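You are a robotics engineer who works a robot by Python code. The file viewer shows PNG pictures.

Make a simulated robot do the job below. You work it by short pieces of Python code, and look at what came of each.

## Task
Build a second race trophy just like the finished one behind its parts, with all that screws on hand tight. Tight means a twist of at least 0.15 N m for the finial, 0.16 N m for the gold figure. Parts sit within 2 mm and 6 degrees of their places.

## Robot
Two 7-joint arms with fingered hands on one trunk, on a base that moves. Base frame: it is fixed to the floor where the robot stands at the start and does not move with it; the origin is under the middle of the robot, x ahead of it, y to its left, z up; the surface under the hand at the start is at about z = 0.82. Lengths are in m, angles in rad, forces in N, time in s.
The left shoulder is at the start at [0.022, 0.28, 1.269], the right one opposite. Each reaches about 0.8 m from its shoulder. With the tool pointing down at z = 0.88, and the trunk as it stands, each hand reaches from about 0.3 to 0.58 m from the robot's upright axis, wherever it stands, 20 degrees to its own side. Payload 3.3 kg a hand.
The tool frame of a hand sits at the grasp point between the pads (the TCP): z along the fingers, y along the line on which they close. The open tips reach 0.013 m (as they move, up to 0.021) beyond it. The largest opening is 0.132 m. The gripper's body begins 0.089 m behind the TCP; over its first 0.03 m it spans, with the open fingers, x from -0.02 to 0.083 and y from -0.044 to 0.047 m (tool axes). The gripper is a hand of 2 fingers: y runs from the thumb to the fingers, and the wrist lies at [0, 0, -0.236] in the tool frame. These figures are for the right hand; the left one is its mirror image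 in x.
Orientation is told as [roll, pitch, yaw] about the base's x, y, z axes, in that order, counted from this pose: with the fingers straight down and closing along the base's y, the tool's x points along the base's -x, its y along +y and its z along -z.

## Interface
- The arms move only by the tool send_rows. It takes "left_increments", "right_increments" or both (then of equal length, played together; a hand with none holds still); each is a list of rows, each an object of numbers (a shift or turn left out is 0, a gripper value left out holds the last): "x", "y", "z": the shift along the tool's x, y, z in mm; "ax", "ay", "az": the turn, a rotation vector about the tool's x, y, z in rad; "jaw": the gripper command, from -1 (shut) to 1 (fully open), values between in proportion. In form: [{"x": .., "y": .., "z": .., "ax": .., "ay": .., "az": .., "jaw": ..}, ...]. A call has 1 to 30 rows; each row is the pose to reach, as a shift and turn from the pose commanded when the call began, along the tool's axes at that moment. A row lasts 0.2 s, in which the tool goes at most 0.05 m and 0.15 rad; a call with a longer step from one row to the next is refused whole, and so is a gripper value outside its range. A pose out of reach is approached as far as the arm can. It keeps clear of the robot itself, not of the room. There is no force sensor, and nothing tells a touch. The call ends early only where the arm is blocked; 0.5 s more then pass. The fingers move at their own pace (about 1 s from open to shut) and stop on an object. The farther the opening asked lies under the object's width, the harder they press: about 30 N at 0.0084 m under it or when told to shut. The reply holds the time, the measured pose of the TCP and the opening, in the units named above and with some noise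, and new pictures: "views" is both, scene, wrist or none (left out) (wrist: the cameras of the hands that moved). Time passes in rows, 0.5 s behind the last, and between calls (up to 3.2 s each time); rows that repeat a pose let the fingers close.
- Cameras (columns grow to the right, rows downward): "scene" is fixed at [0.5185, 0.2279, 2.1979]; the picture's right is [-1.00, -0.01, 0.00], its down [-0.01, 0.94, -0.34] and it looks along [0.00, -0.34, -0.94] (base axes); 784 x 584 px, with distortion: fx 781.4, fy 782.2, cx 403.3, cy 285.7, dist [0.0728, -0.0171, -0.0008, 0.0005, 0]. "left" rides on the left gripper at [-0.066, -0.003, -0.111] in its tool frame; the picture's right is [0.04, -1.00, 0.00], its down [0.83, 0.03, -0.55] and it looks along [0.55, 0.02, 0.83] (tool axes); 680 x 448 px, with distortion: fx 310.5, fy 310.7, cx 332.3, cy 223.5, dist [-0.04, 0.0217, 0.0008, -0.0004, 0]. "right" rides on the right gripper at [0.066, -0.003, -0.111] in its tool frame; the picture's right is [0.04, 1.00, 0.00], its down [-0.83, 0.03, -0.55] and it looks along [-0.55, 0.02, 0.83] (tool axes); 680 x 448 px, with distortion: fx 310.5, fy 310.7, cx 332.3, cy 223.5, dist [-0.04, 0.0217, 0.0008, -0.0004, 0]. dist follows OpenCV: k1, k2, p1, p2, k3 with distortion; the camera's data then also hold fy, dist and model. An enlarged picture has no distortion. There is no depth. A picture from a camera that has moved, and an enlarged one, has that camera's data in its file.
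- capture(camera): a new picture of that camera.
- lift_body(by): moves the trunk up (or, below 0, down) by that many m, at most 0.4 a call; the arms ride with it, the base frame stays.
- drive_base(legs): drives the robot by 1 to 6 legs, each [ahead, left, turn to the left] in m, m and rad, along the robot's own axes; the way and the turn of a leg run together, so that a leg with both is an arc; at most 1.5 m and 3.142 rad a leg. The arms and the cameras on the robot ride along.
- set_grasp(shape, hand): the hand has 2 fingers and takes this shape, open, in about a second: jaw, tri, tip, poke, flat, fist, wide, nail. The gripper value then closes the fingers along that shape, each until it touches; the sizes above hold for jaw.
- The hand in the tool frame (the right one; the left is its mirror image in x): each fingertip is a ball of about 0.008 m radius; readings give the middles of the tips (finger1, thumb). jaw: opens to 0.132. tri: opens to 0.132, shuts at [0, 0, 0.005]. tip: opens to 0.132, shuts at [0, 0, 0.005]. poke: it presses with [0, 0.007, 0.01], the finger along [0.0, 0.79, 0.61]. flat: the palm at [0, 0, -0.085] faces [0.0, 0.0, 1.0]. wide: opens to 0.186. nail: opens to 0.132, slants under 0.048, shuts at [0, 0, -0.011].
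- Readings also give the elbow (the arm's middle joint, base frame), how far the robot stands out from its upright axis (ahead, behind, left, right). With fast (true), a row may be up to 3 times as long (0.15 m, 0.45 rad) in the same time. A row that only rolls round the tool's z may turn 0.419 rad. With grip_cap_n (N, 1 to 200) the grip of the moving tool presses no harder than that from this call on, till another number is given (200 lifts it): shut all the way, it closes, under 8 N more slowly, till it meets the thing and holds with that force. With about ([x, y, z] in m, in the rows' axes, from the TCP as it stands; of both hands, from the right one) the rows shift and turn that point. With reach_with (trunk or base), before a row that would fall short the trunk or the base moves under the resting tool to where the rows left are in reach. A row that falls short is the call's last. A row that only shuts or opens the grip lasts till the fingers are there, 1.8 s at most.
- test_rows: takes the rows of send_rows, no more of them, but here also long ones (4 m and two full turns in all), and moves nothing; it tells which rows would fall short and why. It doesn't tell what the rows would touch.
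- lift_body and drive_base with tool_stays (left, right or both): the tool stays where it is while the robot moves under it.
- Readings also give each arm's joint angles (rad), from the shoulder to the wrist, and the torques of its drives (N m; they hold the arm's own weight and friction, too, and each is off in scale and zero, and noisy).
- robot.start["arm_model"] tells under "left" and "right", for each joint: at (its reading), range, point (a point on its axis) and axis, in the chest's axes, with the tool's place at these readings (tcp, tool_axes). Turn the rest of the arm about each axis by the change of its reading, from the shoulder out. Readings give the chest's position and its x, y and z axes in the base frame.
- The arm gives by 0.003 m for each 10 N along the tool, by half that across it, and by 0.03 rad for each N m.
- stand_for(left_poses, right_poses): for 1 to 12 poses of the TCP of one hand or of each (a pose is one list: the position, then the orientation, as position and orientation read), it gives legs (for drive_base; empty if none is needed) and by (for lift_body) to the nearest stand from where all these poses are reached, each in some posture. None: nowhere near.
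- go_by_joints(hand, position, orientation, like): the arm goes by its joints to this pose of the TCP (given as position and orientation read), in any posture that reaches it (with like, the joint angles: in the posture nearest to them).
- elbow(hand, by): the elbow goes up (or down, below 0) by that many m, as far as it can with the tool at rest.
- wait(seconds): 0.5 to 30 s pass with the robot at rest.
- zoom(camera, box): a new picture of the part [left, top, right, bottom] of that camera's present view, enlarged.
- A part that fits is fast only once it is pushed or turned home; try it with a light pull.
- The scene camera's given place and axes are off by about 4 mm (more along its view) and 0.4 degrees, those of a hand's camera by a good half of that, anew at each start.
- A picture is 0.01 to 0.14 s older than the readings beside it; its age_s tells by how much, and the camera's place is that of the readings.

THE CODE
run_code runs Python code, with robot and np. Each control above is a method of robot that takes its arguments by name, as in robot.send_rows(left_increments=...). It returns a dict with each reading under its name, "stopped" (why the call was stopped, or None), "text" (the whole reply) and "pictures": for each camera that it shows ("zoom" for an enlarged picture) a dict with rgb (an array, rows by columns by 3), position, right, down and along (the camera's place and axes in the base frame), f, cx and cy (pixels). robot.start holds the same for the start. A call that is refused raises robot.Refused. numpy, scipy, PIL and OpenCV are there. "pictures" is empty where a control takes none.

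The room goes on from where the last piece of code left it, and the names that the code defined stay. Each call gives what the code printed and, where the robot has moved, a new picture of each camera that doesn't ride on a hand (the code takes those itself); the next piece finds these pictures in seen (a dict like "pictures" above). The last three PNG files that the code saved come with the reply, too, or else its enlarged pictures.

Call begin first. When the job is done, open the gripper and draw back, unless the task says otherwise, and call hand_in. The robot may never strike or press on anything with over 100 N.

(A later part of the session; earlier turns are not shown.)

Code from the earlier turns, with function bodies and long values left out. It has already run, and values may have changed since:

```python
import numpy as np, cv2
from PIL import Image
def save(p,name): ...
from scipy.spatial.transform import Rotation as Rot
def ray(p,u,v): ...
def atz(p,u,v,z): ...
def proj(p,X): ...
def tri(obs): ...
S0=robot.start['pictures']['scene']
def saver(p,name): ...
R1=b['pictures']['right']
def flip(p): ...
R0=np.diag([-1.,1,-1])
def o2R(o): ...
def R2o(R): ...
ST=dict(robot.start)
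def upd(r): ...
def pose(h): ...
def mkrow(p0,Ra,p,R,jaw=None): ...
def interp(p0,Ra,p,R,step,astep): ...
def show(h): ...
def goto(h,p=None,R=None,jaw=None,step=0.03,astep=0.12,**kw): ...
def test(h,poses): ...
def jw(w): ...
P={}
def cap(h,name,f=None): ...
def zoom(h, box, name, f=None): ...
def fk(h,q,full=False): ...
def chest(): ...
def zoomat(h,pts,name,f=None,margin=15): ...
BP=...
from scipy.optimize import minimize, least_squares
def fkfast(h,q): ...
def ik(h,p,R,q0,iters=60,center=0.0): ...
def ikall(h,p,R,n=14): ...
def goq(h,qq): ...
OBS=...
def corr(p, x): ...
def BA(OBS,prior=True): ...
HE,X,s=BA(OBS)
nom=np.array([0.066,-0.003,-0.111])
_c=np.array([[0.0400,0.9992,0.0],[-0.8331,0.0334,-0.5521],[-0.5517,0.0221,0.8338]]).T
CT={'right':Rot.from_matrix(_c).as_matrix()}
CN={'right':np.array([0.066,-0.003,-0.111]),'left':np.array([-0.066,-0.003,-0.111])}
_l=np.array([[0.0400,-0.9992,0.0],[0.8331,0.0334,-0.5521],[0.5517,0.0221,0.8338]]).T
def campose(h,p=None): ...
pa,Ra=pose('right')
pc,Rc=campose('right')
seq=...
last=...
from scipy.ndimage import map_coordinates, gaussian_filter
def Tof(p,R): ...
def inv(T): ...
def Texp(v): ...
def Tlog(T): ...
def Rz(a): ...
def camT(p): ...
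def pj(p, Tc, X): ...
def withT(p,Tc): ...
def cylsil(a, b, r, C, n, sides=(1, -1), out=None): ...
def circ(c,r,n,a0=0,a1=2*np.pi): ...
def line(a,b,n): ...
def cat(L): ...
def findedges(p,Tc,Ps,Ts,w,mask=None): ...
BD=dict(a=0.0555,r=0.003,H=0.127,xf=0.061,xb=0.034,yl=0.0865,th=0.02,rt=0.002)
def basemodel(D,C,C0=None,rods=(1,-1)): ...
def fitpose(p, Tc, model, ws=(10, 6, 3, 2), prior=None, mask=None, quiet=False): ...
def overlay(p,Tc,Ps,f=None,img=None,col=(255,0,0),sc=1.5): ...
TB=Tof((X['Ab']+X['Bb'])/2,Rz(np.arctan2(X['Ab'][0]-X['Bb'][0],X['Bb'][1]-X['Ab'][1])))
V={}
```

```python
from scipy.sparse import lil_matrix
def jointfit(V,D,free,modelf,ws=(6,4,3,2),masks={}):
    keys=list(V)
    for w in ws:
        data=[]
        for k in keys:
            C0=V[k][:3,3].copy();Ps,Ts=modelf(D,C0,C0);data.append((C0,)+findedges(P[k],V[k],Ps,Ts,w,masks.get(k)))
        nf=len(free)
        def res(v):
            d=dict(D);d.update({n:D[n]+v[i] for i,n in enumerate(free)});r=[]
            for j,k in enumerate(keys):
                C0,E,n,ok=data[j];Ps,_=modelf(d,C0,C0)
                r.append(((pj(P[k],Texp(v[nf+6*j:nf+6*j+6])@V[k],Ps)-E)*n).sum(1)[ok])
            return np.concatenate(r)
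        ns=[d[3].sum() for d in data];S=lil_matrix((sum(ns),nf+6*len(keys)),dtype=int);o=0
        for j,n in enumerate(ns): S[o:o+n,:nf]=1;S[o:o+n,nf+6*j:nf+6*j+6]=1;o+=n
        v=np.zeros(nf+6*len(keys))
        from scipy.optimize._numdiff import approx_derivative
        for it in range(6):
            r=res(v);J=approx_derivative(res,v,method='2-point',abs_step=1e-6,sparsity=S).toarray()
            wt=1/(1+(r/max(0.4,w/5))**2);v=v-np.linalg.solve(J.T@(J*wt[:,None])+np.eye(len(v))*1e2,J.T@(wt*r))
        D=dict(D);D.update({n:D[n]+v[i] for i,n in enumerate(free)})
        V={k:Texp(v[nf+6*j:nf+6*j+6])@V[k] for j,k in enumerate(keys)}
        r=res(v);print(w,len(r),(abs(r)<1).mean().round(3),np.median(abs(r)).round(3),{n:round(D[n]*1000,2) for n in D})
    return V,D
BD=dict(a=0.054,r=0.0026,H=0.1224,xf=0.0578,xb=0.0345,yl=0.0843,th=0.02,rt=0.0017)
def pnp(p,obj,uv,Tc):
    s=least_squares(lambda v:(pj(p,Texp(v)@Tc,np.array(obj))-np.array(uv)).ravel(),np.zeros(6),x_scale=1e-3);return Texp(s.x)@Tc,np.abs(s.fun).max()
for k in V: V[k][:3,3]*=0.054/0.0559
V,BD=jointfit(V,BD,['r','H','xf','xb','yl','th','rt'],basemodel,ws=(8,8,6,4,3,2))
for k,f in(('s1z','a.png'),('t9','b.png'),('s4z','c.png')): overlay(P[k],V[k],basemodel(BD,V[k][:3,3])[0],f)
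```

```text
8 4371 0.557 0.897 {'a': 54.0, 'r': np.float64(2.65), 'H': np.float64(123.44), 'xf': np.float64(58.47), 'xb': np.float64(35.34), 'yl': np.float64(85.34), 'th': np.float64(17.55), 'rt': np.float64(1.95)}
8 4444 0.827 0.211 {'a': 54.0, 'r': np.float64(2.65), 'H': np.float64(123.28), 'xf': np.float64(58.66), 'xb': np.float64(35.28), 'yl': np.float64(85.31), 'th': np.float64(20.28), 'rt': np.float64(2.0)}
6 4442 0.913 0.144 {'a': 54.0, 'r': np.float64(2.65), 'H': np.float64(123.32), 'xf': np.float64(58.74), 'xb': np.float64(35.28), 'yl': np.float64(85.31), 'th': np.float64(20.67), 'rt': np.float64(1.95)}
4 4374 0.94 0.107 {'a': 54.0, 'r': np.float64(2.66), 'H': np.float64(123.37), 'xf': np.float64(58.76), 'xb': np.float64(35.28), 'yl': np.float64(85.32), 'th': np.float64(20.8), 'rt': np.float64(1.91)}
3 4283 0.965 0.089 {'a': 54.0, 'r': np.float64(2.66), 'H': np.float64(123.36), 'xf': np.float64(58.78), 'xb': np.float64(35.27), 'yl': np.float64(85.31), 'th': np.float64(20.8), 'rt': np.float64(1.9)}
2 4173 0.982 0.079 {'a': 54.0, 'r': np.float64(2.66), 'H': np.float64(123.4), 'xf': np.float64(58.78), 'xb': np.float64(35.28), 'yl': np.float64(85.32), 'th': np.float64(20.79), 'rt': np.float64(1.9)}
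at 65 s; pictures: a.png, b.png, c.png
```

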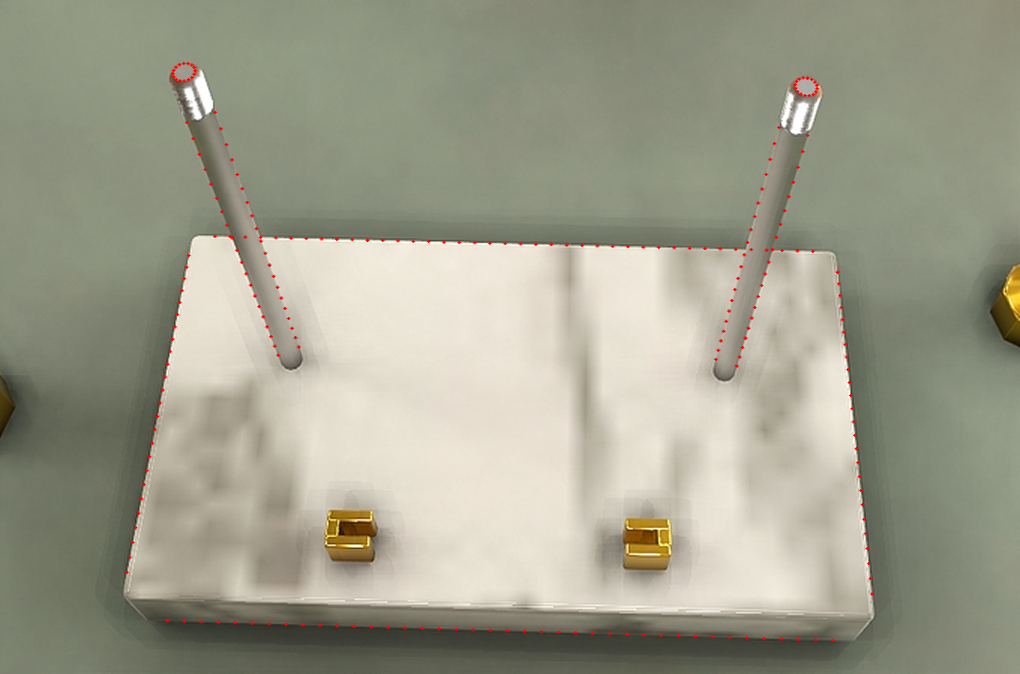

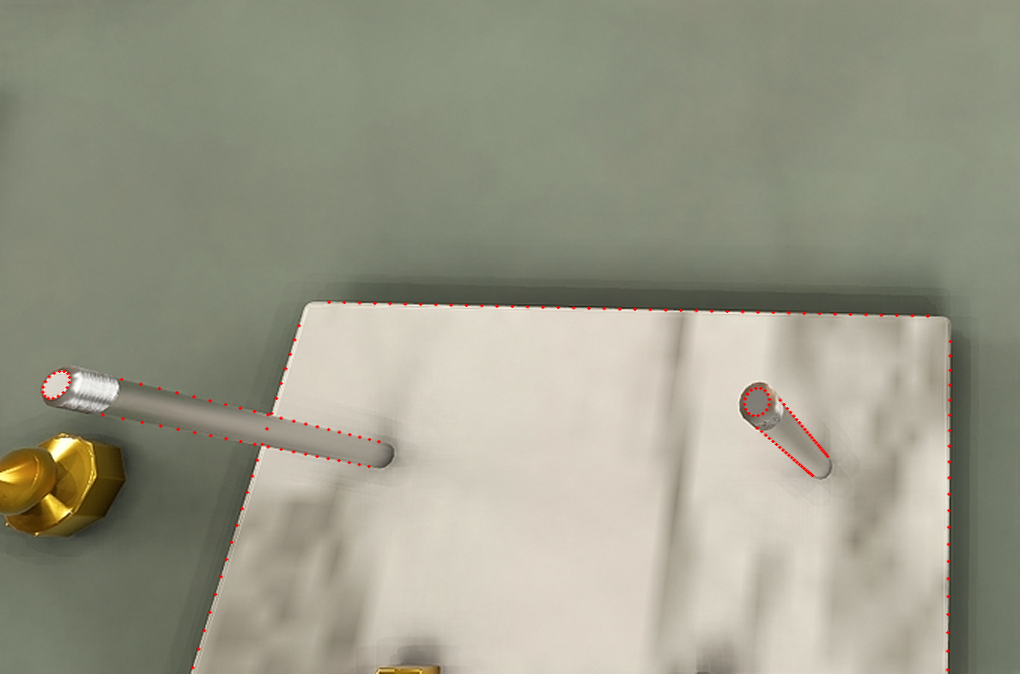

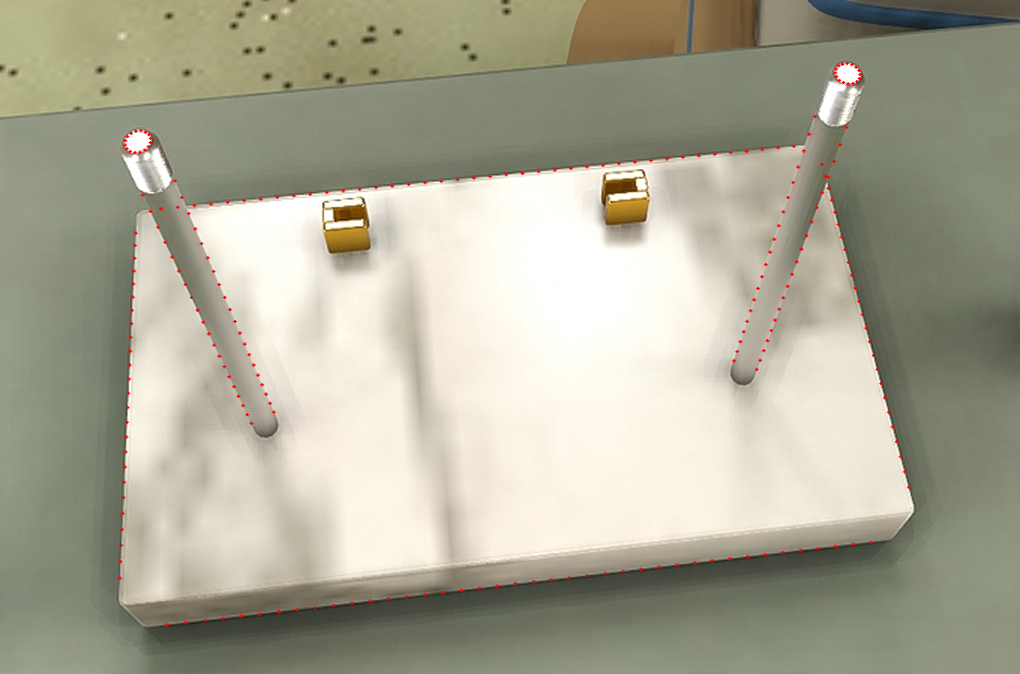

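```python
def toolreads(k,h='right'):
    p=P[k];return Tof(*p['pose']),Tof(*campose(h,p))
FL=np.diag([-1.,-1,1])
TC0={h:Tof(CN[h],CT[h]@FL) for h in CT}   # flipped camera in the tool frame
def solveHE(V,fixscale=False):
    keys=list(V)
    def res(v,raw=False):
        Tb=Tof(v[:3],Rz(v[3]));Tc=Texp(v[4:10])@TC0['right'];out=[]
        for k in keys:
            Vk=V[k].copy();Vk[:3,3]*=(1+v[10]);Tt=Tb@Vk@inv(Tc)
            for Tr in toolreads(k): out.append(np.r_[Tr[:3,3]-Tt[:3,3],Rot.from_matrix(Tr[:3,:3]@Tt[:3,:3].T).as_rotvec()])
        out=np.array(out)
        if raw: return out
        return np.r_[(out/np.array([.0008]*3+[.002]*3)).ravel(),v[4:7]/0.003,v[7:10]/0.006,v[10]/(1e-7 if fixscale else 1)]
    s=least_squares(res,np.r_[0.405,-0.228,0.85,0.22,np.zeros(7)],x_scale=1e-3)
    print('x',s.x*1000);print('sd',np.sqrt(np.diag(np.linalg.inv(s.jac.T@s.jac)))*1000)
    o=res(s.x,True);print('tcp',o[0::2].mean(0)*1000,o[0::2].std(0)*1000);print('cam',o[1::2].mean(0)*1000,o[1::2].std(0)*1000)
    return s.x,o
v,o=solveHE(V)
for k,a_,b_ in zip(V,o[0::2],o[1::2]): print(k,(a_*1000).round(1),(b_*1000).round(1))
Tc=Texp(v[4:10])@TC0['right']
Tt=[]
for i,d in enumerate(seq):
    Vk=V['t%d'%i].copy();Vk[:3,3]*=1+v[10];Tt.append(Vk@inv(Tc))
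    e=Tlog(inv(Tt[0])@Tt[-1])*1000;print(d,(e[:3]-d).round(2),e[3:].round(1))
```

```text
x [ 405.5848 -227.3203  844.0839  229.7081    2.1292   -1.337     0.1336
    0.8767    2.0322    1.9897   15.8462]
sd [0.2094 0.2096 3.0776 2.2156 0.2949 0.217  2.9972 0.3158 0.3158 2.2319
 2.2379]
tcp [ 0.0764  0.398   0.7029 -0.4686  0.0882 -0.3806] [0.4703 0.5488 0.7672 1.1797 0.737  0.8159]
cam [-0.0764 -0.398  -0.7029  0.237  -0.3289  0.3897] [0.5496 0.4471 0.5871 1.4107 1.0436 0.9118]
s1z [-0.5  0.2  0.2 -1.5  1.8 -0.6] [-0.6 -0.5 -0.9  0.9 -0.5 -0.8]
s2z [-0.3  0.6  1.2  0.6  2.3  1.6] [ 0.3 -0.   0.2  0.5  0.7 -0.1]
s3z [-0.6  0.7  2.3 -2.7 -0.9  0.8] [-0.5  0.1 -0.9 -2.7 -1.1  0.7]
s4z [ 0.7  0.7  1.5 -0.4  0.   0.3] [ 0.2 -0.3 -0.5  0.2 -0.5  1.1]
s5z [ 0.2  0.6  0.7 -0.1  0.7 -1. ] [ 0.7 -0.5  0.5 -0.4  0.6 -0.4]
t0 [ 0.4  0.2  0.3 -0.9 -0.1 -0.3] [ 0.2 -0.6 -0.6 -2.   0.3 -0.4]
t1 [-0.4 -0.   0.7 -0.8 -0.3 -0. ] [-0.8 -1.4 -1.3  0.  -0.3  0.3]
t2 [ 0.7  0.7 -1.4 -0.7 -0.4 -0.4] [ 0.7 -0.7 -1.1  2.  -1.6 -1.4]
t3 [-0.4  0.7  0.7 -0.3 -0.5 -0.2] [-0.5 -1.   0.1  0.6 -0.3  1.7]
t4 [ 0.8  0.7  0.8 -0.9 -0.1 -0.3] [-0.2  0.2 -2.   0.6 -1.2 -0.4]
t5 [ 0.3  0.   0.4 -1.2 -0.3 -0.5] [ 0.4  0.4 -1.2  0.6 -0.5  2. ]
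t6 [ 0.6  0.5  1.7 -1.6 -0.4 -0.7] [-0.7 -0.1 -1.3 -0.5  2.1 -0.2]
t7 [-0.1 -0.9  0.7 -1.5 -0.5 -0.7] [-0.6 -0.6 -0.9 -1.6 -0.3  1.5]
t8 [-0.3  0.3  0.2 -1.8 -0.2 -0.9] [-0.8 -0.5 -0.8  0.7  1.2 -0.3]
t9 [-0.4  0.5  0.7 -1.5 -0.2 -2.9] [ 0.2 -0.1 -0.5  0.3 -0.8 -0.5]
t10 [ 0.  -0.2  0.8  0.7  0.2 -0.3] [ 0.1 -0.2 -1.2 -0.6 -1.4  1.1]
t11 [ 0.3  1.  -0.6  1.5 -0.  -0.3] [ 0.3  0.1 -0.   3.4 -2.1  1.2]
t12 [ 0.1  1.9  0.7  1.5  0.1 -0.5] [-1.1 -0.7 -0.6  0.9 -0.6  0.6]
t13 [-0.3 -0.   1.4  1.   0.6 -0.3] [ 0.7 -0.5 -0.9 -0.7  1.3  1.2]
t14 [ 0.8 -0.   0.6  1.2  0.1 -0.3] [ 0.5 -1.1 -0.4  2.5 -1.5  0.8]
(0, 0, 0) [0. 0. 0.] [0. 0. 0.]
(0, 20, 0) [-0.33 -0.1  -0.34] [0.1 0.2 0.2]
(0, 40, 0) [-0.56 -0.86 -0.05] [ 0.1  0.3 -0.1]
(0, 60, 0) [-0.01 -0.52 -1.02] [0.5 0.5 0.1]
(0, 0, 0) [ 1.19 -1.01  0.  ] [-0.1  0.  -0.1]
(0, -30, 0) [-0.12 -1.76  0.61] [-0.4  0.1 -0.2]
(0, -60, 0) [ 0.92 -1.57  0.15] [-0.8  0.1 -0.5]
(0, -90, 0) [-0.29 -1.45 -0.29] [-0.7  0.2 -0.4]
(-40, -90, 0) [-0.69 -0.07 -0.12] [-0.9 -0.2 -0.6]
(-80, -90, 0) [-0.7  -1.26 -1.23] [-0.6 -0.  -0.7]
(-80, -40, 0) [ 0.26 -2.19 -1.17] [-0.4  0.1 -0.1]
(-80, 0, -40) [ 0.67 -0.06 -1.99] [ 0.4  0.4 -0. ]
(-80, 0, -80) [ 0.84 -0.18 -1.18] [ 0.3  0.3 -0.2]
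(-40, 0, -40) [-0.26 -0.39  0.05] [ 0.  -0.3 -0.1]
(0, 0, 0) [-0.1  -1.44 -0.49] [ 0.1  0.2 -0. ]
at 65 s; pictures: none, as the robot has not moved
```

```python
sc=0.055/0.054
for k in V: V[k][:3,3]*=sc
BD={n:x*sc for n,x in BD.items()};print(BD)
v,o=solveHE(V,True)
TB=Tof(v[:3],Rz(v[3]));TC={'right':Texp(v[4:10])@TC0['right']}
def toolT(k,h='right'):
    a,b=toolreads(k,h);return Tof((a[:3,3]+b[:3,3])/2,Rot.from_matrix([a[:3,:3],a[:3,:3],b[:3,:3]]).mean().as_matrix())
def camW(k,h='right'): return toolT(k,h)@TC[h]
def BPw(): return [(TB@np.r_[x,1])[:3] for x in ([0,.055,.127],[0,-.055,.127],[-.06,.087,-.02],[-.06,-.087,-.02],[.036,.087,0],[.036,-.087,0])]
for i,(pp,oo) in enumerate((([0.36,-0.23,1.03],[0,-0.45,0.22]),([0.38,-0.23,1.05],[0,0.35,0.22]),([0.38,-0.17,1.06],[-0.4,0,0.22]),([0.38,-0.28,1.06],[0.4,0,0.22]),([0.42,-0.26,1.05],[0.4,0,1.8]),([0.42,-0.26,1.05],[-0.25,0,1.8]))):
    goto('right',pp,oo);upd(robot.wait(seconds=0.5));show('right')
    k='u%d'%i;p=zoomat('right',BPw(),k)
    V[k]=fitpose(p,inv(TB)@camW(k),lambda C,C0:basemodel(BD,C,C0),ws=(12,8,5,3,2),prior=[.003]*3+[.02]*3)
v,o=solveHE(V,True)
for k,a_,b_ in list(zip(V,o[0::2],o[1::2]))[-6:]: print(k,(a_*1000).round(1),(b_*1000).round(1))
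save(P['u0'],'a.png')
```

```text
{'a': 0.05500000000000001, 'r': np.float64(0.0027104137306128567), 'H': np.float64(0.12568566001018147), 'xf': np.float64(0.059871154858528015), 'xb': np.float64(0.0359313250561056), 'yl': np.float64(0.08690137308687186), 'th': np.float64(0.02117331328527742), 'rt': np.float64(0.0019331778774663091)}
x [ 405.5474 -227.3154  843.2631  229.709     2.3801   -1.3443    0.1043
    0.8767    2.0322    1.9887   -0.    ]
sd [0.207  0.2096 2.9998 2.2105 0.2069 0.2171 2.9971 0.3158 0.3158 2.2269
 0.0001]
tcp [ 0.0764  0.398   0.7029 -0.4686  0.0882 -0.3806] [0.4862 0.5117 0.7768 1.1797 0.737  0.8159]
cam [-0.0764 -0.398  -0.7029  0.237  -0.3289  0.3897] [0.5593 0.4942 0.5834 1.4107 1.0436 0.9118]
right t 67.3 p [0.358, -0.2287, 1.0299] o [0.001, -0.451, 0.221] w 0.1318 q [2.147, 0.665, -2.08, 2.498, -1.121, -0.298, 1.529] tq [7.59, -2.58, 3.26, -1.49, 0.05, -0.41, -0.05]
fit n 182 / 242 inl 182 med 0.07 px
right t 69.7 p [0.3796, -0.2305, 1.0509] o [-0.002, 0.348, 0.223] w 0.1318 q [2.098, 0.147, -2.335, 1.363, -1.307, 0.897, 0.764] tq [10.98, 1.53, 2.64, -2.83, -0.2, 0.24, -0.04]
fit n 219 / 242 inl 217 med 0.12 px
right t 71.8 p [0.3813, -0.1685, 1.0599] o [-0.4, 0.001, 0.214] w 0.1318 q [2.246, -0.127, -2.197, 1.695, -1.251, 0.545, 1.375] tq [8.98, 5.22, 2.27, -3.01, -0.33, -0.09, -0.05]
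fit n 222 / 242 inl 219 med 0.09 px
right t 74.9 p [0.3817, -0.2799, 1.0582] o [0.403, -0.002, 0.223] w 0.1318 q [2.178, 0.845, -2.215, 1.756, -1.04, 0.656, 0.744] tq [9.05, -4.07, 4.14, -1.82, 0.29, 0.32, -0.02]
fit n 219 / 242 inl 217 med 0.08 px
right t 78.9 p [0.4085, -0.2652, 1.0523] o [0.395, 0.004, 1.468] w 0.1318 q [2.009, 0.098, -2.538, 0.99, -1.443, 1.136, -0.927] tq [11.5, -0.22, 1.73, -3.64, -0.22, 0.24, -0.01]
fit n 221 / 242 inl 216 med 0.08 px
right t 81.8 p [0.4199, -0.2603, 1.0501] o [-0.25, 0.0, 1.798] w 0.1319 q [2.14, 0.681, -2.046, 2.005, -1.168, 0.12, -0.499] tq [9.04, -2.14, 3.89, -2.1, 0.15, -0.28, -0.05]
fit n 222 / 242 inl 215 med 0.06 px
x [ 405.6596 -227.2411  842.9379  230.8089    2.2616   -1.3555    0.4566
    0.8836    1.9904    0.9364   -0.    ]
sd [0.1753 0.1763 0.6032 1.2376 0.1757 0.1791 0.6028 0.2771 0.2772 1.2459
 0.0001]
tcp [ 0.0681  0.3876  0.6661 -0.385   0.1022 -0.2753] [0.484  0.542  0.7346 1.094  0.8783 0.799 ]
cam [-0.0681 -0.3876 -0.6661  0.2366 -0.241   0.3056] [0.5569 0.5213 0.7018 1.2421 1.0058 0.9227]
u0 [-0.1  0.8  1.2 -1.1  2.1 -0.3] [-0.6 -0.9 -1.9  0.6  0.5  0. ]
u1 [-0.7 -0.5  1.2  0.2  0.7  1. ] [ 0.8  0.9 -0.5 -0.2 -0.4  0.5]
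u2 [ 0.3  0.7  1.  -0.2 -1.6  0.2] [-0.6 -0.3  0.2  0.2  0.6  1.9]
u3 [0.4 1.5 0.1 1.2 0.7 0.2] [ 0.1 -0.2  0.2  0.3  0.6 -0.3]
u4 [ 0.2  0.6 -0.3 -0.2 -1.   0.7] [ 0.3 -0.4  0.8  0.5 -1.2 -1.2]
u5 [ 0.5 -0.1  0.7 -0.5  0.6 -0.3] [ 0.2 -0.3 -1.6 -0.   0.8  0.1]
at 82 s; pictures: scene, a.png
```

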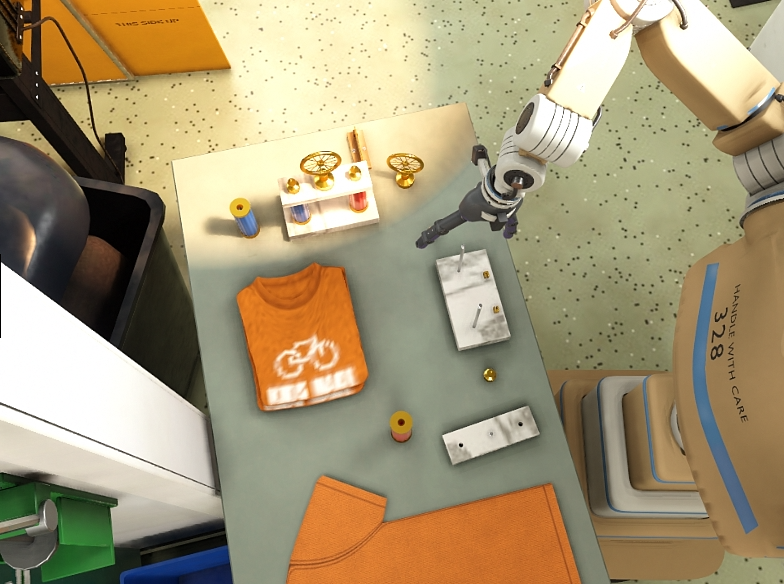

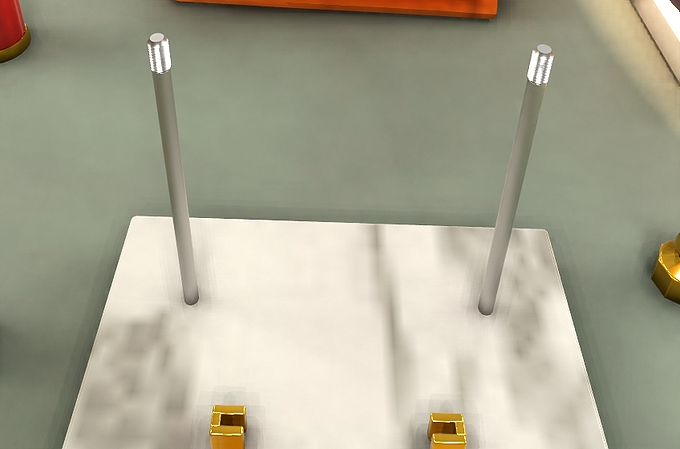

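```python
TB=Tof(v[:3],Rz(v[3]));TC={'right':Texp(v[4:10])@TC0['right']};TB0=TB.copy()
def Rt(yaw,tilt=0,side=0):
    # yaw of the hand; tilt>0 swings the fingers (and the right camera's view) ahead; side>0 swings them to the left
    return Rz(yaw)@Rot.from_rotvec([0,-tilt,0]).as_matrix()@Rot.from_rotvec([side,0,0]).as_matrix()@R0
def W(k,h='right'): return withT(P[k],camW(k,h))
goto('right',[0.38,-0.3,1.10],Rt(0.8));
test('right',[([0.42,-0.5,1.08],Rt(0.4,0.3)),([0.44,-0.62,1.02],Rt(0.7,0.5))])
goto('right',[0.42,-0.5,1.10],Rt(-0.5,0.5));show('right');cap('right','w1','a.png')
goto('right',[0.38,-0.55,1.10],Rt(-1.2,0.5));show('right');cap('right','w2','b.png')
```

```text
every row is in reach
right fingertips at the last pose, as now bent (base frame): [[0.394, -0.562, 1.013], [0.49, -0.675, 1.013]]
right t 87.0 p [0.4201, -0.5017, 1.0969] o [0.001, -0.497, -0.497] w 0.1319 q [2.463, 1.169, -2.288, 1.962, -1.374, -0.136, 1.192] tq [6.53, -9.81, 4.45, -1.54, 0.21, -0.59, -0.06]
right t 89.3 p [0.3801, -0.5491, 1.0994] o [0.003, -0.499, -1.201] w 0.1319 q [2.506, 0.946, -2.503, 1.862, -1.484, -0.04, 1.897] tq [7.12, -9.89, 3.58, -2.13, -0.12, -0.55, -0.04]
at 89 s; pictures: scene, a.png, b.png
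```

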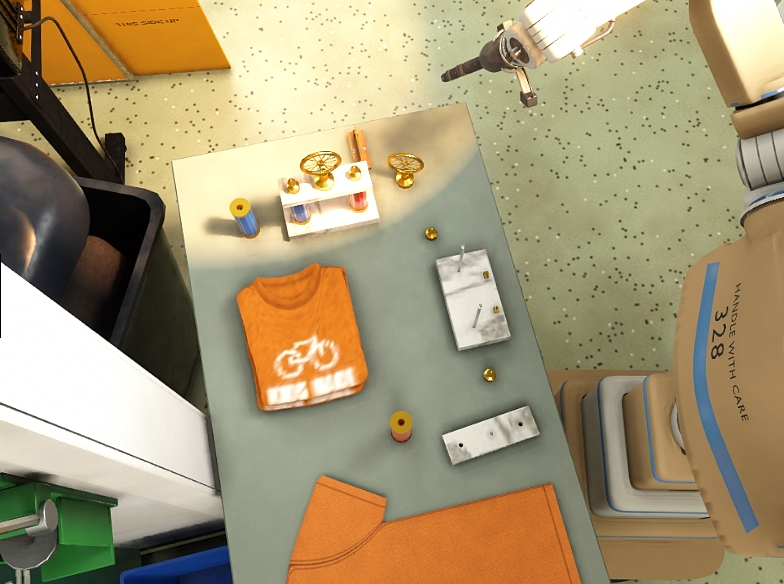

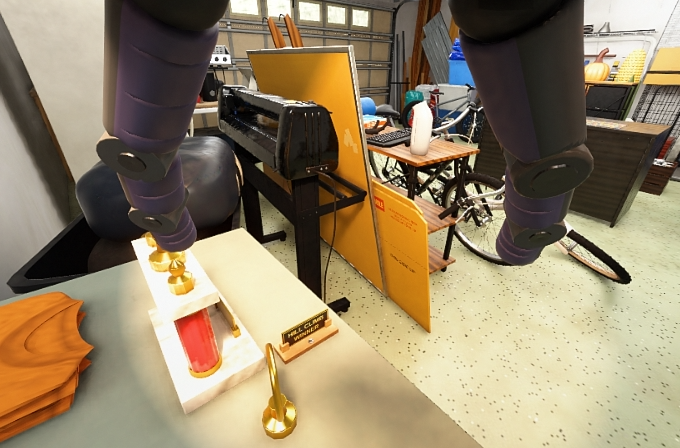

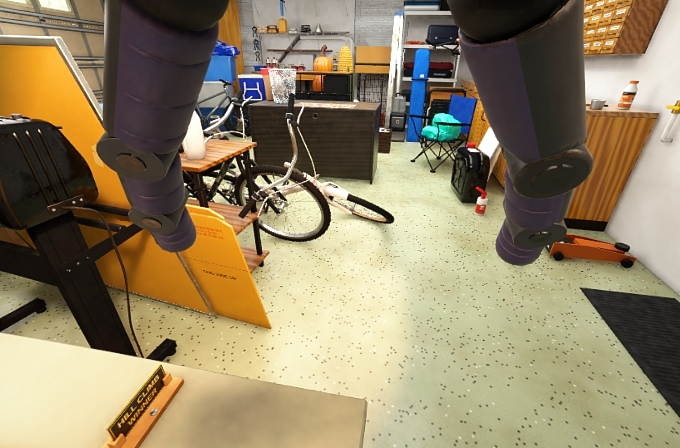

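```python
w2=W('w2');w1=W('w1')
ZT=0.8217
for n,(p,u,vv,z) in dict(card=(w2,271,328,0),card2=(w2,130,290,0),foot=(w2,170,357,0),bike=(w2,292,241,0),bike2=(w2,392,220,0),shelf=(w2,262,268,0),jack=(w2,556,262,0),mat=(w2,581,289,0),corner=(w2,366,400,ZT),edge=(w2,0,333,ZT),far=(w1,243,228,ZT),
   edge1=(W('s1'),0,382,ZT),edge2=(W('s1'),679,404,ZT)).items(): print(n,atz(p,u,vv,z))
goto('right',[0.44,-0.60,1.08],Rt(0.0,0.4))
test('right',[([0.50,-0.60,1.04],Rt(0.8,0.45))])
goto('right',[0.50,-0.60,1.04],Rt(0.8,0.45));show('right');cap('right','w3','a.png')
zoomat('right',[[0.57,-0.40,0.82],[0.76,-0.45,0.82],[0.66,-0.41,1.07],[0.59,-0.5,0.82],[0.82,-0.37,0.82]],'w3z','b.png')
```

```text
card [ 1.087 -1.309  0.   ]
card2 [ 1.9745 -1.208   0.    ]
foot [ 1.3917 -0.9838  0.    ]
bike [ 1.4313 -2.0514  0.    ]
bike2 [ 0.8681 -2.6781  0.    ]
shelf [ 1.4271 -1.6944  0.    ]
jack [-0.3021 -2.5529  0.    ]
mat [-0.3962 -2.2932  0.    ]
corner [ 0.3946 -0.6541  0.8217]
edge [ 0.8916 -0.5368  0.8217]
far [ 0.9634 -0.521   0.8217]
edge1 [0.2236 0.0696 0.8217]
edge2 [ 0.3737 -0.5716  0.8217]
right hand would fall short: row 1 (row 1: joint 3 at its end (1 is at the shoulder); short by 0.017 m and 0.192 rad; the last pose is in reach with the trunk moved by -0.05 m; with reach_with the robot looks for a place from which the rows are in reach)
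right fingertips at the last pose, as now bent (base frame): [[0.447, -0.547, 1.036], [0.553, -0.651, 1.036]]
right t 94.2 p [0.4861, -0.5999, 1.0499] o [0.003, -0.441, 0.624] w 0.1319 q [1.859, 0.822, -2.546, 0.408, -0.941, 1.126, -0.668] tq [9.92, -3.78, 1.73, -3.49, 0.24, 0.17, -0.06]
at 94 s; pictures: scene, a.png, b.png
```

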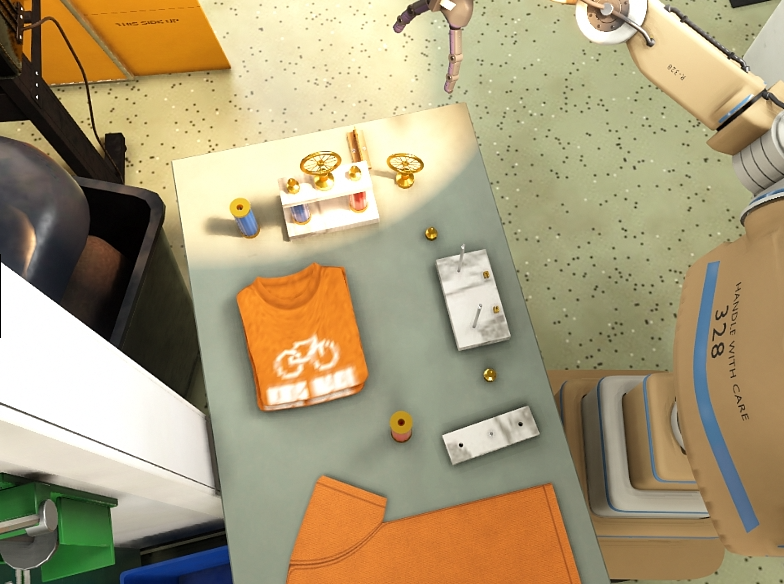

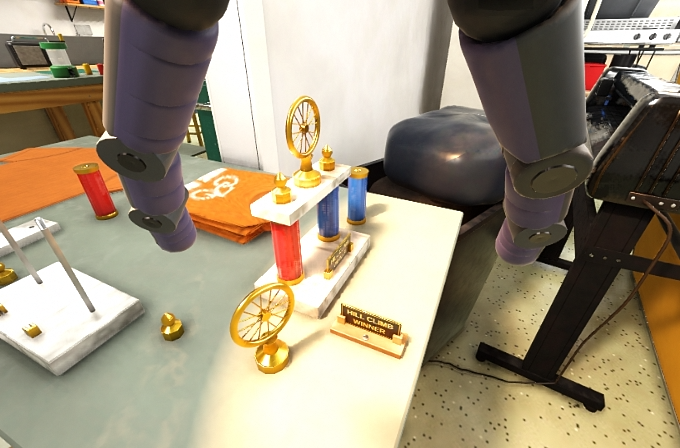

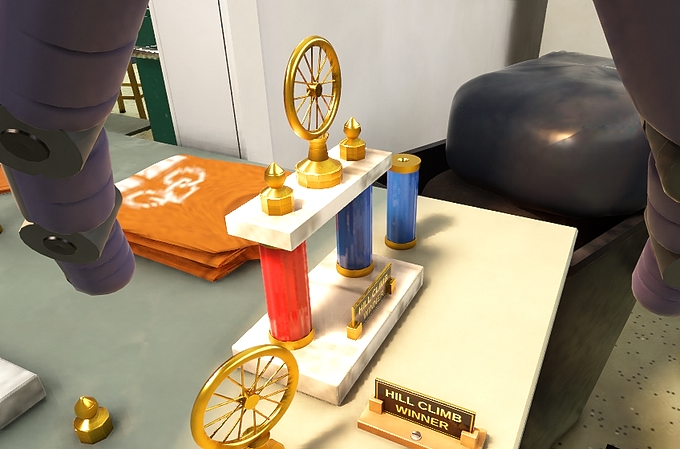

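```python
goto('right',[0.40,-0.55,1.10],Rt(0.2,0.2))
goto('right',[0.22,-0.55,1.05],Rt(0.3,0.0));show('right');cap('right','w4','a.png')
test('right',[([0.2,-0.6,1.0],Rt(1.3,0.0))])
goto('right',[0.2,-0.6,1.0],Rt(1.3,0.0));show('right');cap('right','w5','b.png')
```

```text
right t 97.1 p [0.352, -0.5479, 1.086] o [-0.008, -0.149, 0.223] w 0.1319 q [2.646, 1.196, -2.536, 1.555, -1.487, 0.321, -0.002] tq [5.98, -14.22, 4.08, -1.85, 0.22, 0.12, -0.04]
right hand would fall short: row 1 (row 1: joint 3, 5 at its end (1 is at the shoulder); short by 0.181 m and 1.065 rad; another posture of the arm reaches the last pose; with reach_with the robot looks for a place from which the rows are in reach)
right fingertips at the last pose, as now bent (base frame): [[0.13, -0.583, 0.995], [0.273, -0.622, 0.995]]
right t 97.6 p [0.3507, -0.5495, 1.0838] o [-0.005, -0.147, 0.241] w 0.1319 q [2.644, 1.199, -2.539, 1.548, -1.484, 0.323, -0.026] tq [6.53, -13.09, 3.99, -1.28, 0.12, -0.14, -0.02]
at 98 s; pictures: scene, a.png, b.png
```

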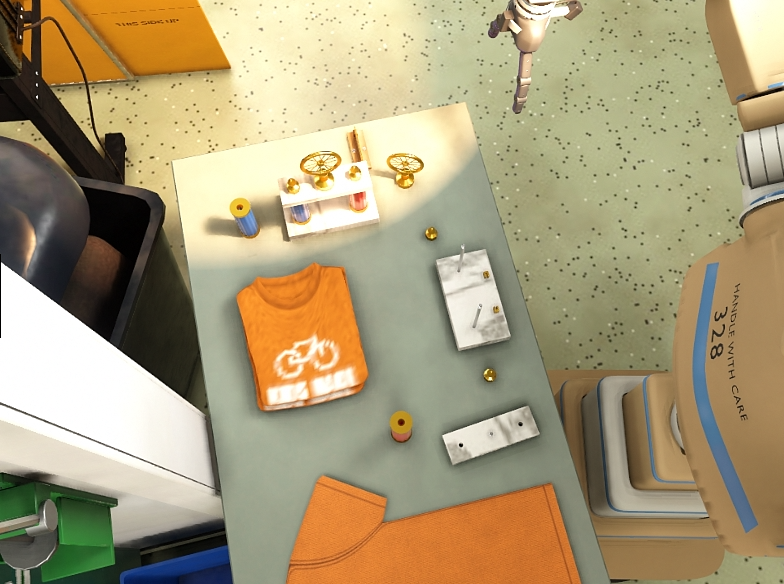

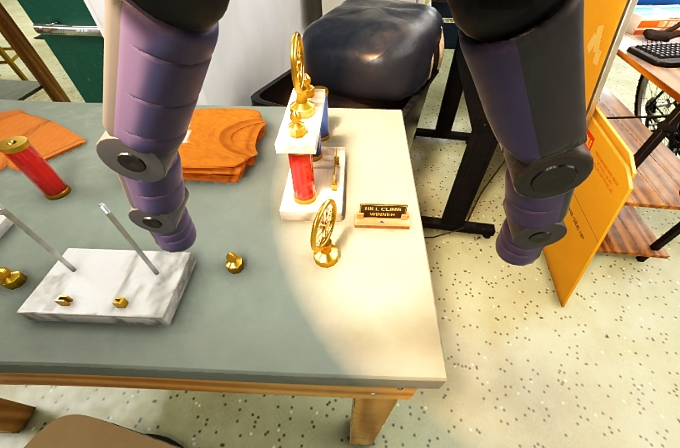

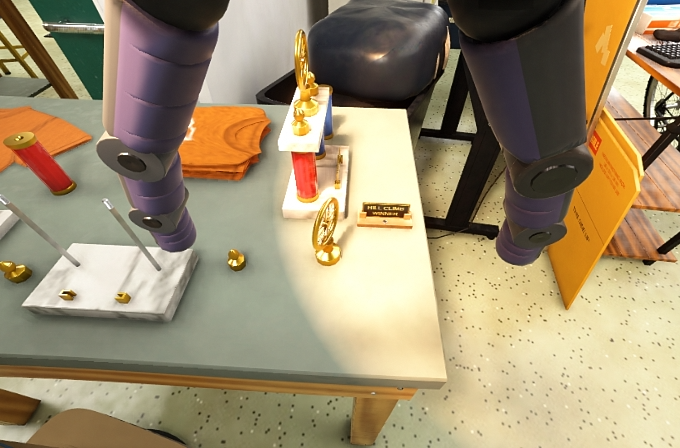

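```python
UW=Rz(0.23)
def uw(X): return (UW.T@np.array(X))[:2]
def xy(u,w): return (UW@np.array([u,w,0]))[:2]
w4=W('w4')
for n,(p,u,vv,z) in dict(legfoot1=(w4,350,445,0),legfoot2=(w4,372,446,0),legtop1=(w4,353,399,0.72),legtop2=(w4,396,401,0.72),leg2=(w4,35,407,0),leg2b=(w4,20,432,0),corner=(w4,447,380,ZT),
   base1=(w4,60,416,0.2),base2=(w4,180,445,0.2),l1=(R1,302,70,0),l2=(R1,280,73,0),l3=(R1,302,100,0.0),b1=(R1,400,10,0.2),b2=(R1,585,15,0.2),
   sb1=(S0,723,578,0.2),sb2=(S0,560,370,0.2),sb3=(S0,583,390,0.3)).items():
    Xw=atz(p,u,vv,z);print(n,Xw,uw(Xw))
class Short(Exception): pass
def goto(h,p=None,R=None,jaw=None,step=0.03,astep=0.12,check=True,**kw):
    p0,Ra=pose(h)
    p=p0 if p is None else np.array(p,float); R=Ra if R is None else R
    if np.shape(R)==(3,): R=o2R(R)
    Wp=interp(p0,Ra,p,R,step,astep)
    if check:
        sub=Wp[::-1][::max(1,int(np.ceil(len(Wp)/30)))][::-1]
        t=robot.test_rows(**{h+'_increments':[mkrow(p0,Ra,a,B) for a,B in sub]})['text']
        if 'every row is in reach' not in t: raise Short(t)
    while Wp:
        c,Wp=Wp[:30],Wp[30:]
        r=upd(robot.send_rows(**{h+'_increments':[mkrow(p0,Ra,a,B,jaw) for a,B in c]},**kw))
        if r.get('stopped'): break
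        p0,Ra=c[-1]
    return r
print(ST['text'][-500:]);print([k for k in ST])
goto('right',[0.40,-0.45,1.10],Rt(0.2,0.1));show('right')
goto('right',[0.36,-0.25,1.10],Rt(0.2,0.0));show('right')
```

```text
legfoot1 [ 0.3982 -0.565   0.    ] [ 0.2589 -0.6409]
legfoot2 [ 0.4137 -0.6327  0.    ] [ 0.2585 -0.7104]
legtop1 [ 0.3719 -0.5594  0.72  ] [ 0.2345 -0.6295]
legtop2 [ 0.3845 -0.6158  0.72  ] [ 0.234  -0.6873]
leg2 [0.2249 0.4774 0.    ] [0.3278 0.4135]
leg2b [0.1608 0.4576 0.    ] [0.2609 0.4089]
corner [ 0.3945 -0.6569  0.8217] [ 0.2344 -0.7295]
base1 [0.2322 0.2167 0.2   ] [0.2755 0.158 ]
base2 [ 0.2596 -0.1373  0.2   ] [ 0.2214 -0.1929]
l1 [ 0.4049 -0.5485  0.    ] [ 0.2692 -0.6264]
l2 [ 0.4178 -0.6274  0.    ] [ 0.2638 -0.7061]
l3 [ 0.5076 -0.5494  0.    ] [ 0.369  -0.6507]
b1 [ 0.2184 -0.2634  0.2   ] [ 0.1526 -0.3062]
b2 [0.2065 0.2485 0.2   ] [0.2577 0.1949]
sb1 [-0.2339  0.2372  0.2   ] [-0.1737  0.2842]
sb2 [ 0.1131 -0.2583  0.2   ] [ 0.0512 -0.2773]
sb3 [ 0.0806 -0.1844  0.3   ] [ 0.0364 -0.1979]
: [0.1023, -0.5435, 1.3648]
right hand out of reach, approached as far as the arm can: row 1 (row 1: joint 3, 5 at its end (1 is at the shoulder); short by 0.017 m and 0.087 rad)
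right joints allow a turn about the tool's z of: [2.967, -2.967]
trunk travel left (down, up): [-0.554, 0.207]
robot x, y, heading: [-0.0027, 0.0012, -0.006]
stands out: [0.382, 0.28, 0.554, 0.633]
chest position: [0.0057, -0.0018, 1.2692]
chest axes: [[0.9999, 0.0, -0.013], [0.0, 1.0, 0.0009], [0.013, -0.0009, 0.9999]]
['stopped', 'text', 'time_s', 'left_position', 'left_orientation', 'left_gripper_width', 'left_shape', 'left_fingertips', 'left_joint angles', 'left_joint torques', 'left_elbow', 'right_position', 'right_orientation', 'right_gripper_width', 'right_shape', 'right_fingertips', 'right_joint angles', 'right_joint torques', 'right_elbow', 'trunk travel left (down, up)', 'robot x, y, heading', 'stands out', 'chest position', 'chest axes', 'pictures', 'arm_model', "left joints allow a turn about the tool's z of", "right joints allow a turn about the tool's z of", 'right hand out of reach, approached as far as the arm can']
right t 99.0 p [0.4013, -0.4499, 1.1022] o [-0.007, -0.099, 0.198] w 0.1319 q [2.426, 0.922, -2.363, 1.627, -1.381, 0.426, 0.377] tq [7.95, -8.1, 4.1, -1.84, 0.19, -0.09, 0.01]
right t 100.9 p [0.3605, -0.2473, 1.1005] o [-0.002, 0.002, 0.199] w 0.1319 q [2.299, 0.557, -2.049, 1.965, -1.278, 0.524, 1.141] tq [8.83, -1.56, 3.68, -2.22, 0.08, 0.18, -0.05]
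at 101 s; pictures: scene
```

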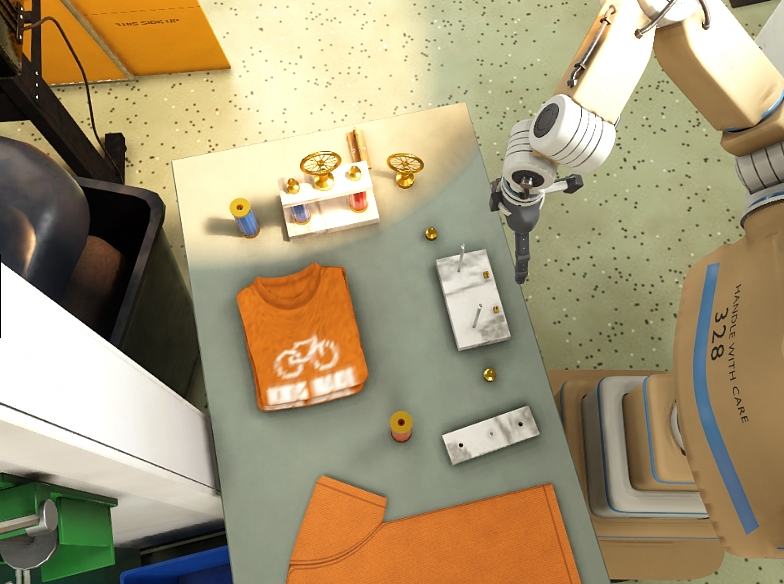

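```python
def grip(h,w,n=2,**kw):
    r=upd(robot.send_rows(**{h+'_increments':[dict(jaw=jw(w))]*n},**kw));print('grip',ST[h+'_gripper_width'],ST[h+'_fingertips']);return r
grip('right',0.04);cap('right','f1','a.png')
grip('right',0.0);cap('right','f2','b.png')
zoom('right',[260,150,420,300],'f2z','c.png')
Tc=TC['right'];print(pj(P['f2z'],Tc,np.array(ST['right_fingertips'])))
overlay(P['f2z'],Tc,np.vstack([circ(t,0.008,30)[0] for t in ST['right_fingertips']]+[ST['right_fingertips']]),'c.png')
grip('right',0.04)
```

```text
grip 0.0395 [[-0.0001, 0.0272, 0.0048], [0.0003, -0.029, 0.0053]]
grip 0.0001 [[-0.0002, 0.0055, 0.0055], [0.0002, -0.004, 0.0039]]
[[310.542  264.9757]
 [375.8437 263.963 ]]
grip 0.0387 [[0.0, 0.0287, 0.0048], [-0.0001, -0.0286, 0.0048]]
at 107 s; pictures: scene, a.png, b.png, c.png
```

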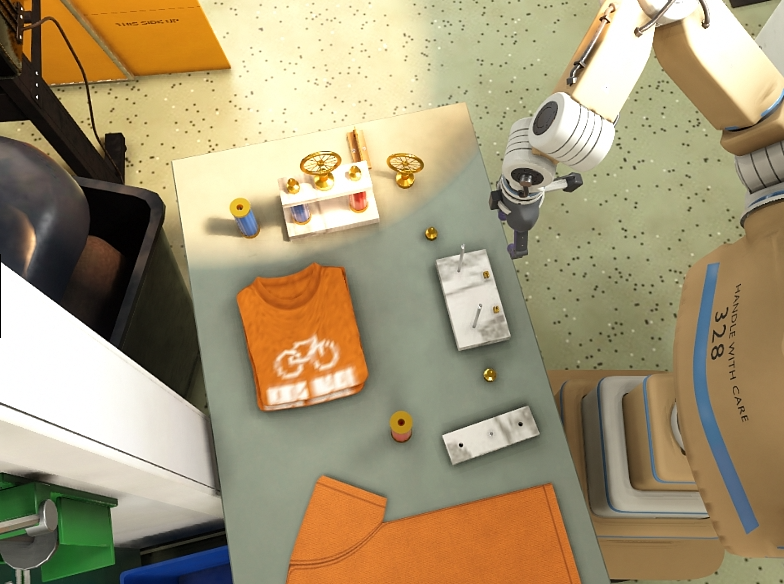

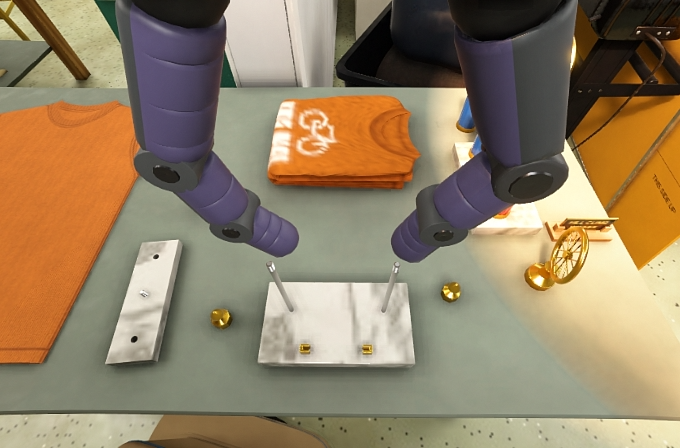

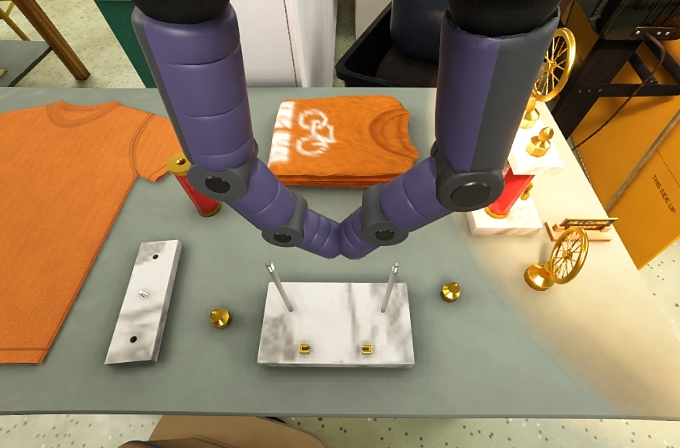

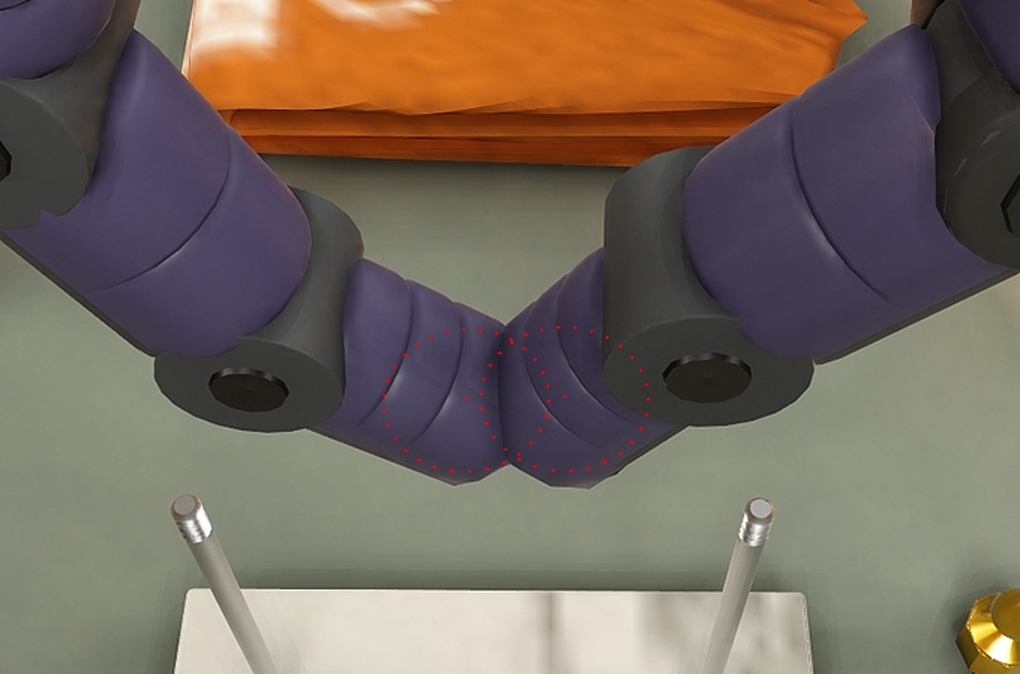

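```python
def where():
    x,y,hd=ST['robot x, y, heading'];print('robot',x,y,hd,'uw',uw([x,y,0]),'chest',ST['chest position'],'out',ST['stands out'])
def leg_to(cur,u,w,hd):
    x,y=xy(u,w);d=Rz(cur[2]).T@np.array([x-cur[0],y-cur[1],0]);L=[]
    if np.hypot(d[0],d[1])>0.003: L.append([float(d[0]),float(d[1]),0.])
    if abs(hd-cur[2])>0.01: L.append([0.,0.,float(hd-cur[2])])
    return L,(x,y,hd)
def drive(*stops):
    cur=ST['robot x, y, heading'];L=[]
    for s_ in stops:
        l,cur=leg_to(cur,*s_);L+=l
    r=upd(robot.drive_base(legs=L));where();return r
r=drive((0,0,0.23),(0.02,-0.29,0.23));print(r['text'])
cap('right','d1','a.png')
```

```text
robot 0.0875 -0.2765 0.236 uw [ 0.0222 -0.2892] chest [0.0924, -0.2763, 1.2716] out [0.405, 0.289, 0.556, 0.485]
time_s: 110.5
left_position: [0.2815, 0.1104, 1.1473]
left_orientation: [-0.002, 0.002, 0.238]
left_gripper_width: 0.1319
left_shape: jaw
left_fingertips: [[0.0007, 0.0743, 0.0047], [0.0004, -0.0753, 0.0049]]
left_joint angles: [2.738, 0.845, -2.264, 2.262, -1.333, 0.696, -1.902]
left_joint torques: [6.38, -6.22, 5.02, -1.32, 0.02, -0.04, 0.08]
left_elbow: [0.0907, 0.2231, 1.458]
right_position: [0.4962, -0.4359, 1.0987]
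right_orientation: [0.002, 0.004, 0.436]
right_gripper_width: 0.0387
right_shape: jaw
right_fingertips: [[0.0, 0.0287, 0.0048], [-0.0001, -0.0286, 0.0048]]
right_joint angles: [2.297, 0.565, -2.053, 1.965, -1.276, 0.52, 1.133]
right_joint torques: [8.71, -1.96, 3.68, -2.44, 0.05, 0.02, -0.04]
right_elbow: [0.4035, -0.6248, 1.4353]
trunk travel left (down, up): [-0.554, 0.207]
robot x, y, heading: [0.0875, -0.2765, 0.236]
stands out: [0.405, 0.289, 0.556, 0.485]
chest position: [0.0924, -0.2763, 1.2716]
chest axes: [[0.9718, 0.2354, -0.0131], [-0.2354, 0.9719, 0.0002], [0.0128, 0.0029, 0.9999]]
at 111 s; pictures: scene, a.png
```

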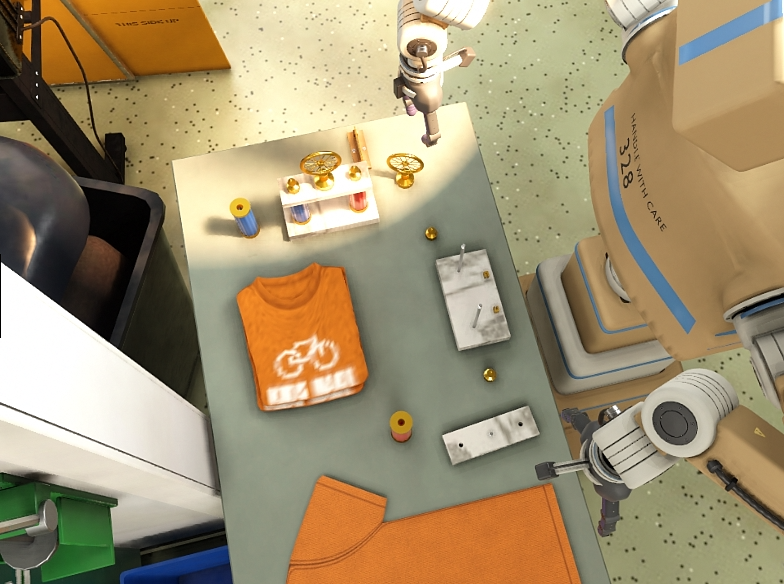

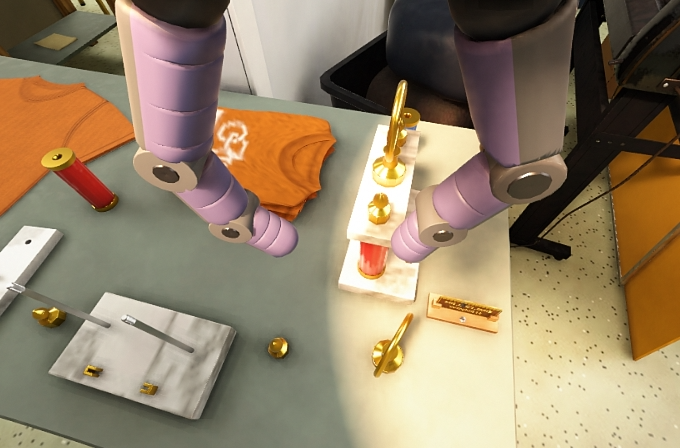

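```python
def locbase(k,ws=(12,8,5,3,2),model=None,mask=None,f=None):
    model=model or (lambda C,C0:basemodel(BD,C,C0))
    Tv=fitpose(P[k],inv(TB)@camW(k),model,ws=ws,prior=[.003]*3+[.006]*3,mask=mask)
    V[k]=Tv;Tb=camW(k)@inv(Tv);print('base seen at',(Tlog(inv(TB)@Tb)*1000).round(2))
    if f: overlay(P[k],Tv,model(Tv[:3,3],Tv[:3,3])[0],f)
    return Tv
zoomat('right',BPw(),'d1z');locbase('d1z')
grip('right',0.06)
goto('right',[0.54,-0.58,1.05],Rt(0.23));goto('right',[0.575,-0.555,0.97],Rt(0.15));upd(robot.wait(seconds=0.5));show('right')
PP=[[0.585,-0.49,0.82],[0.635,-0.49,0.82],[0.595,-0.595,0.82],[0.645,-0.595,0.82],[0.61,-0.5,0.865],[0.62,-0.58,0.865]]
cap('right','p1','a.png');zoomat('right',PP,'p1z','b.png',5)
```

```text
fit n 235 / 242 inl 233 med 0.08 px
base seen at [-0.11  0.3   0.17 -1.36  1.86  0.42]
grip 0.059 [[-0.0002, 0.0384, 0.0055], [0.0, -0.0397, 0.0052]]
right t 115.2 p [0.5751, -0.5528, 0.9706] o [-0.006, -0.004, 0.146] w 0.0594 q [2.007, 0.771, -2.278, 1.648, -1.152, 0.262, 0.916] tq [9.56, -3.04, 3.67, -1.59, 0.0, -0.01, -0.03]
at 115 s; pictures: scene, a.png, b.png
```

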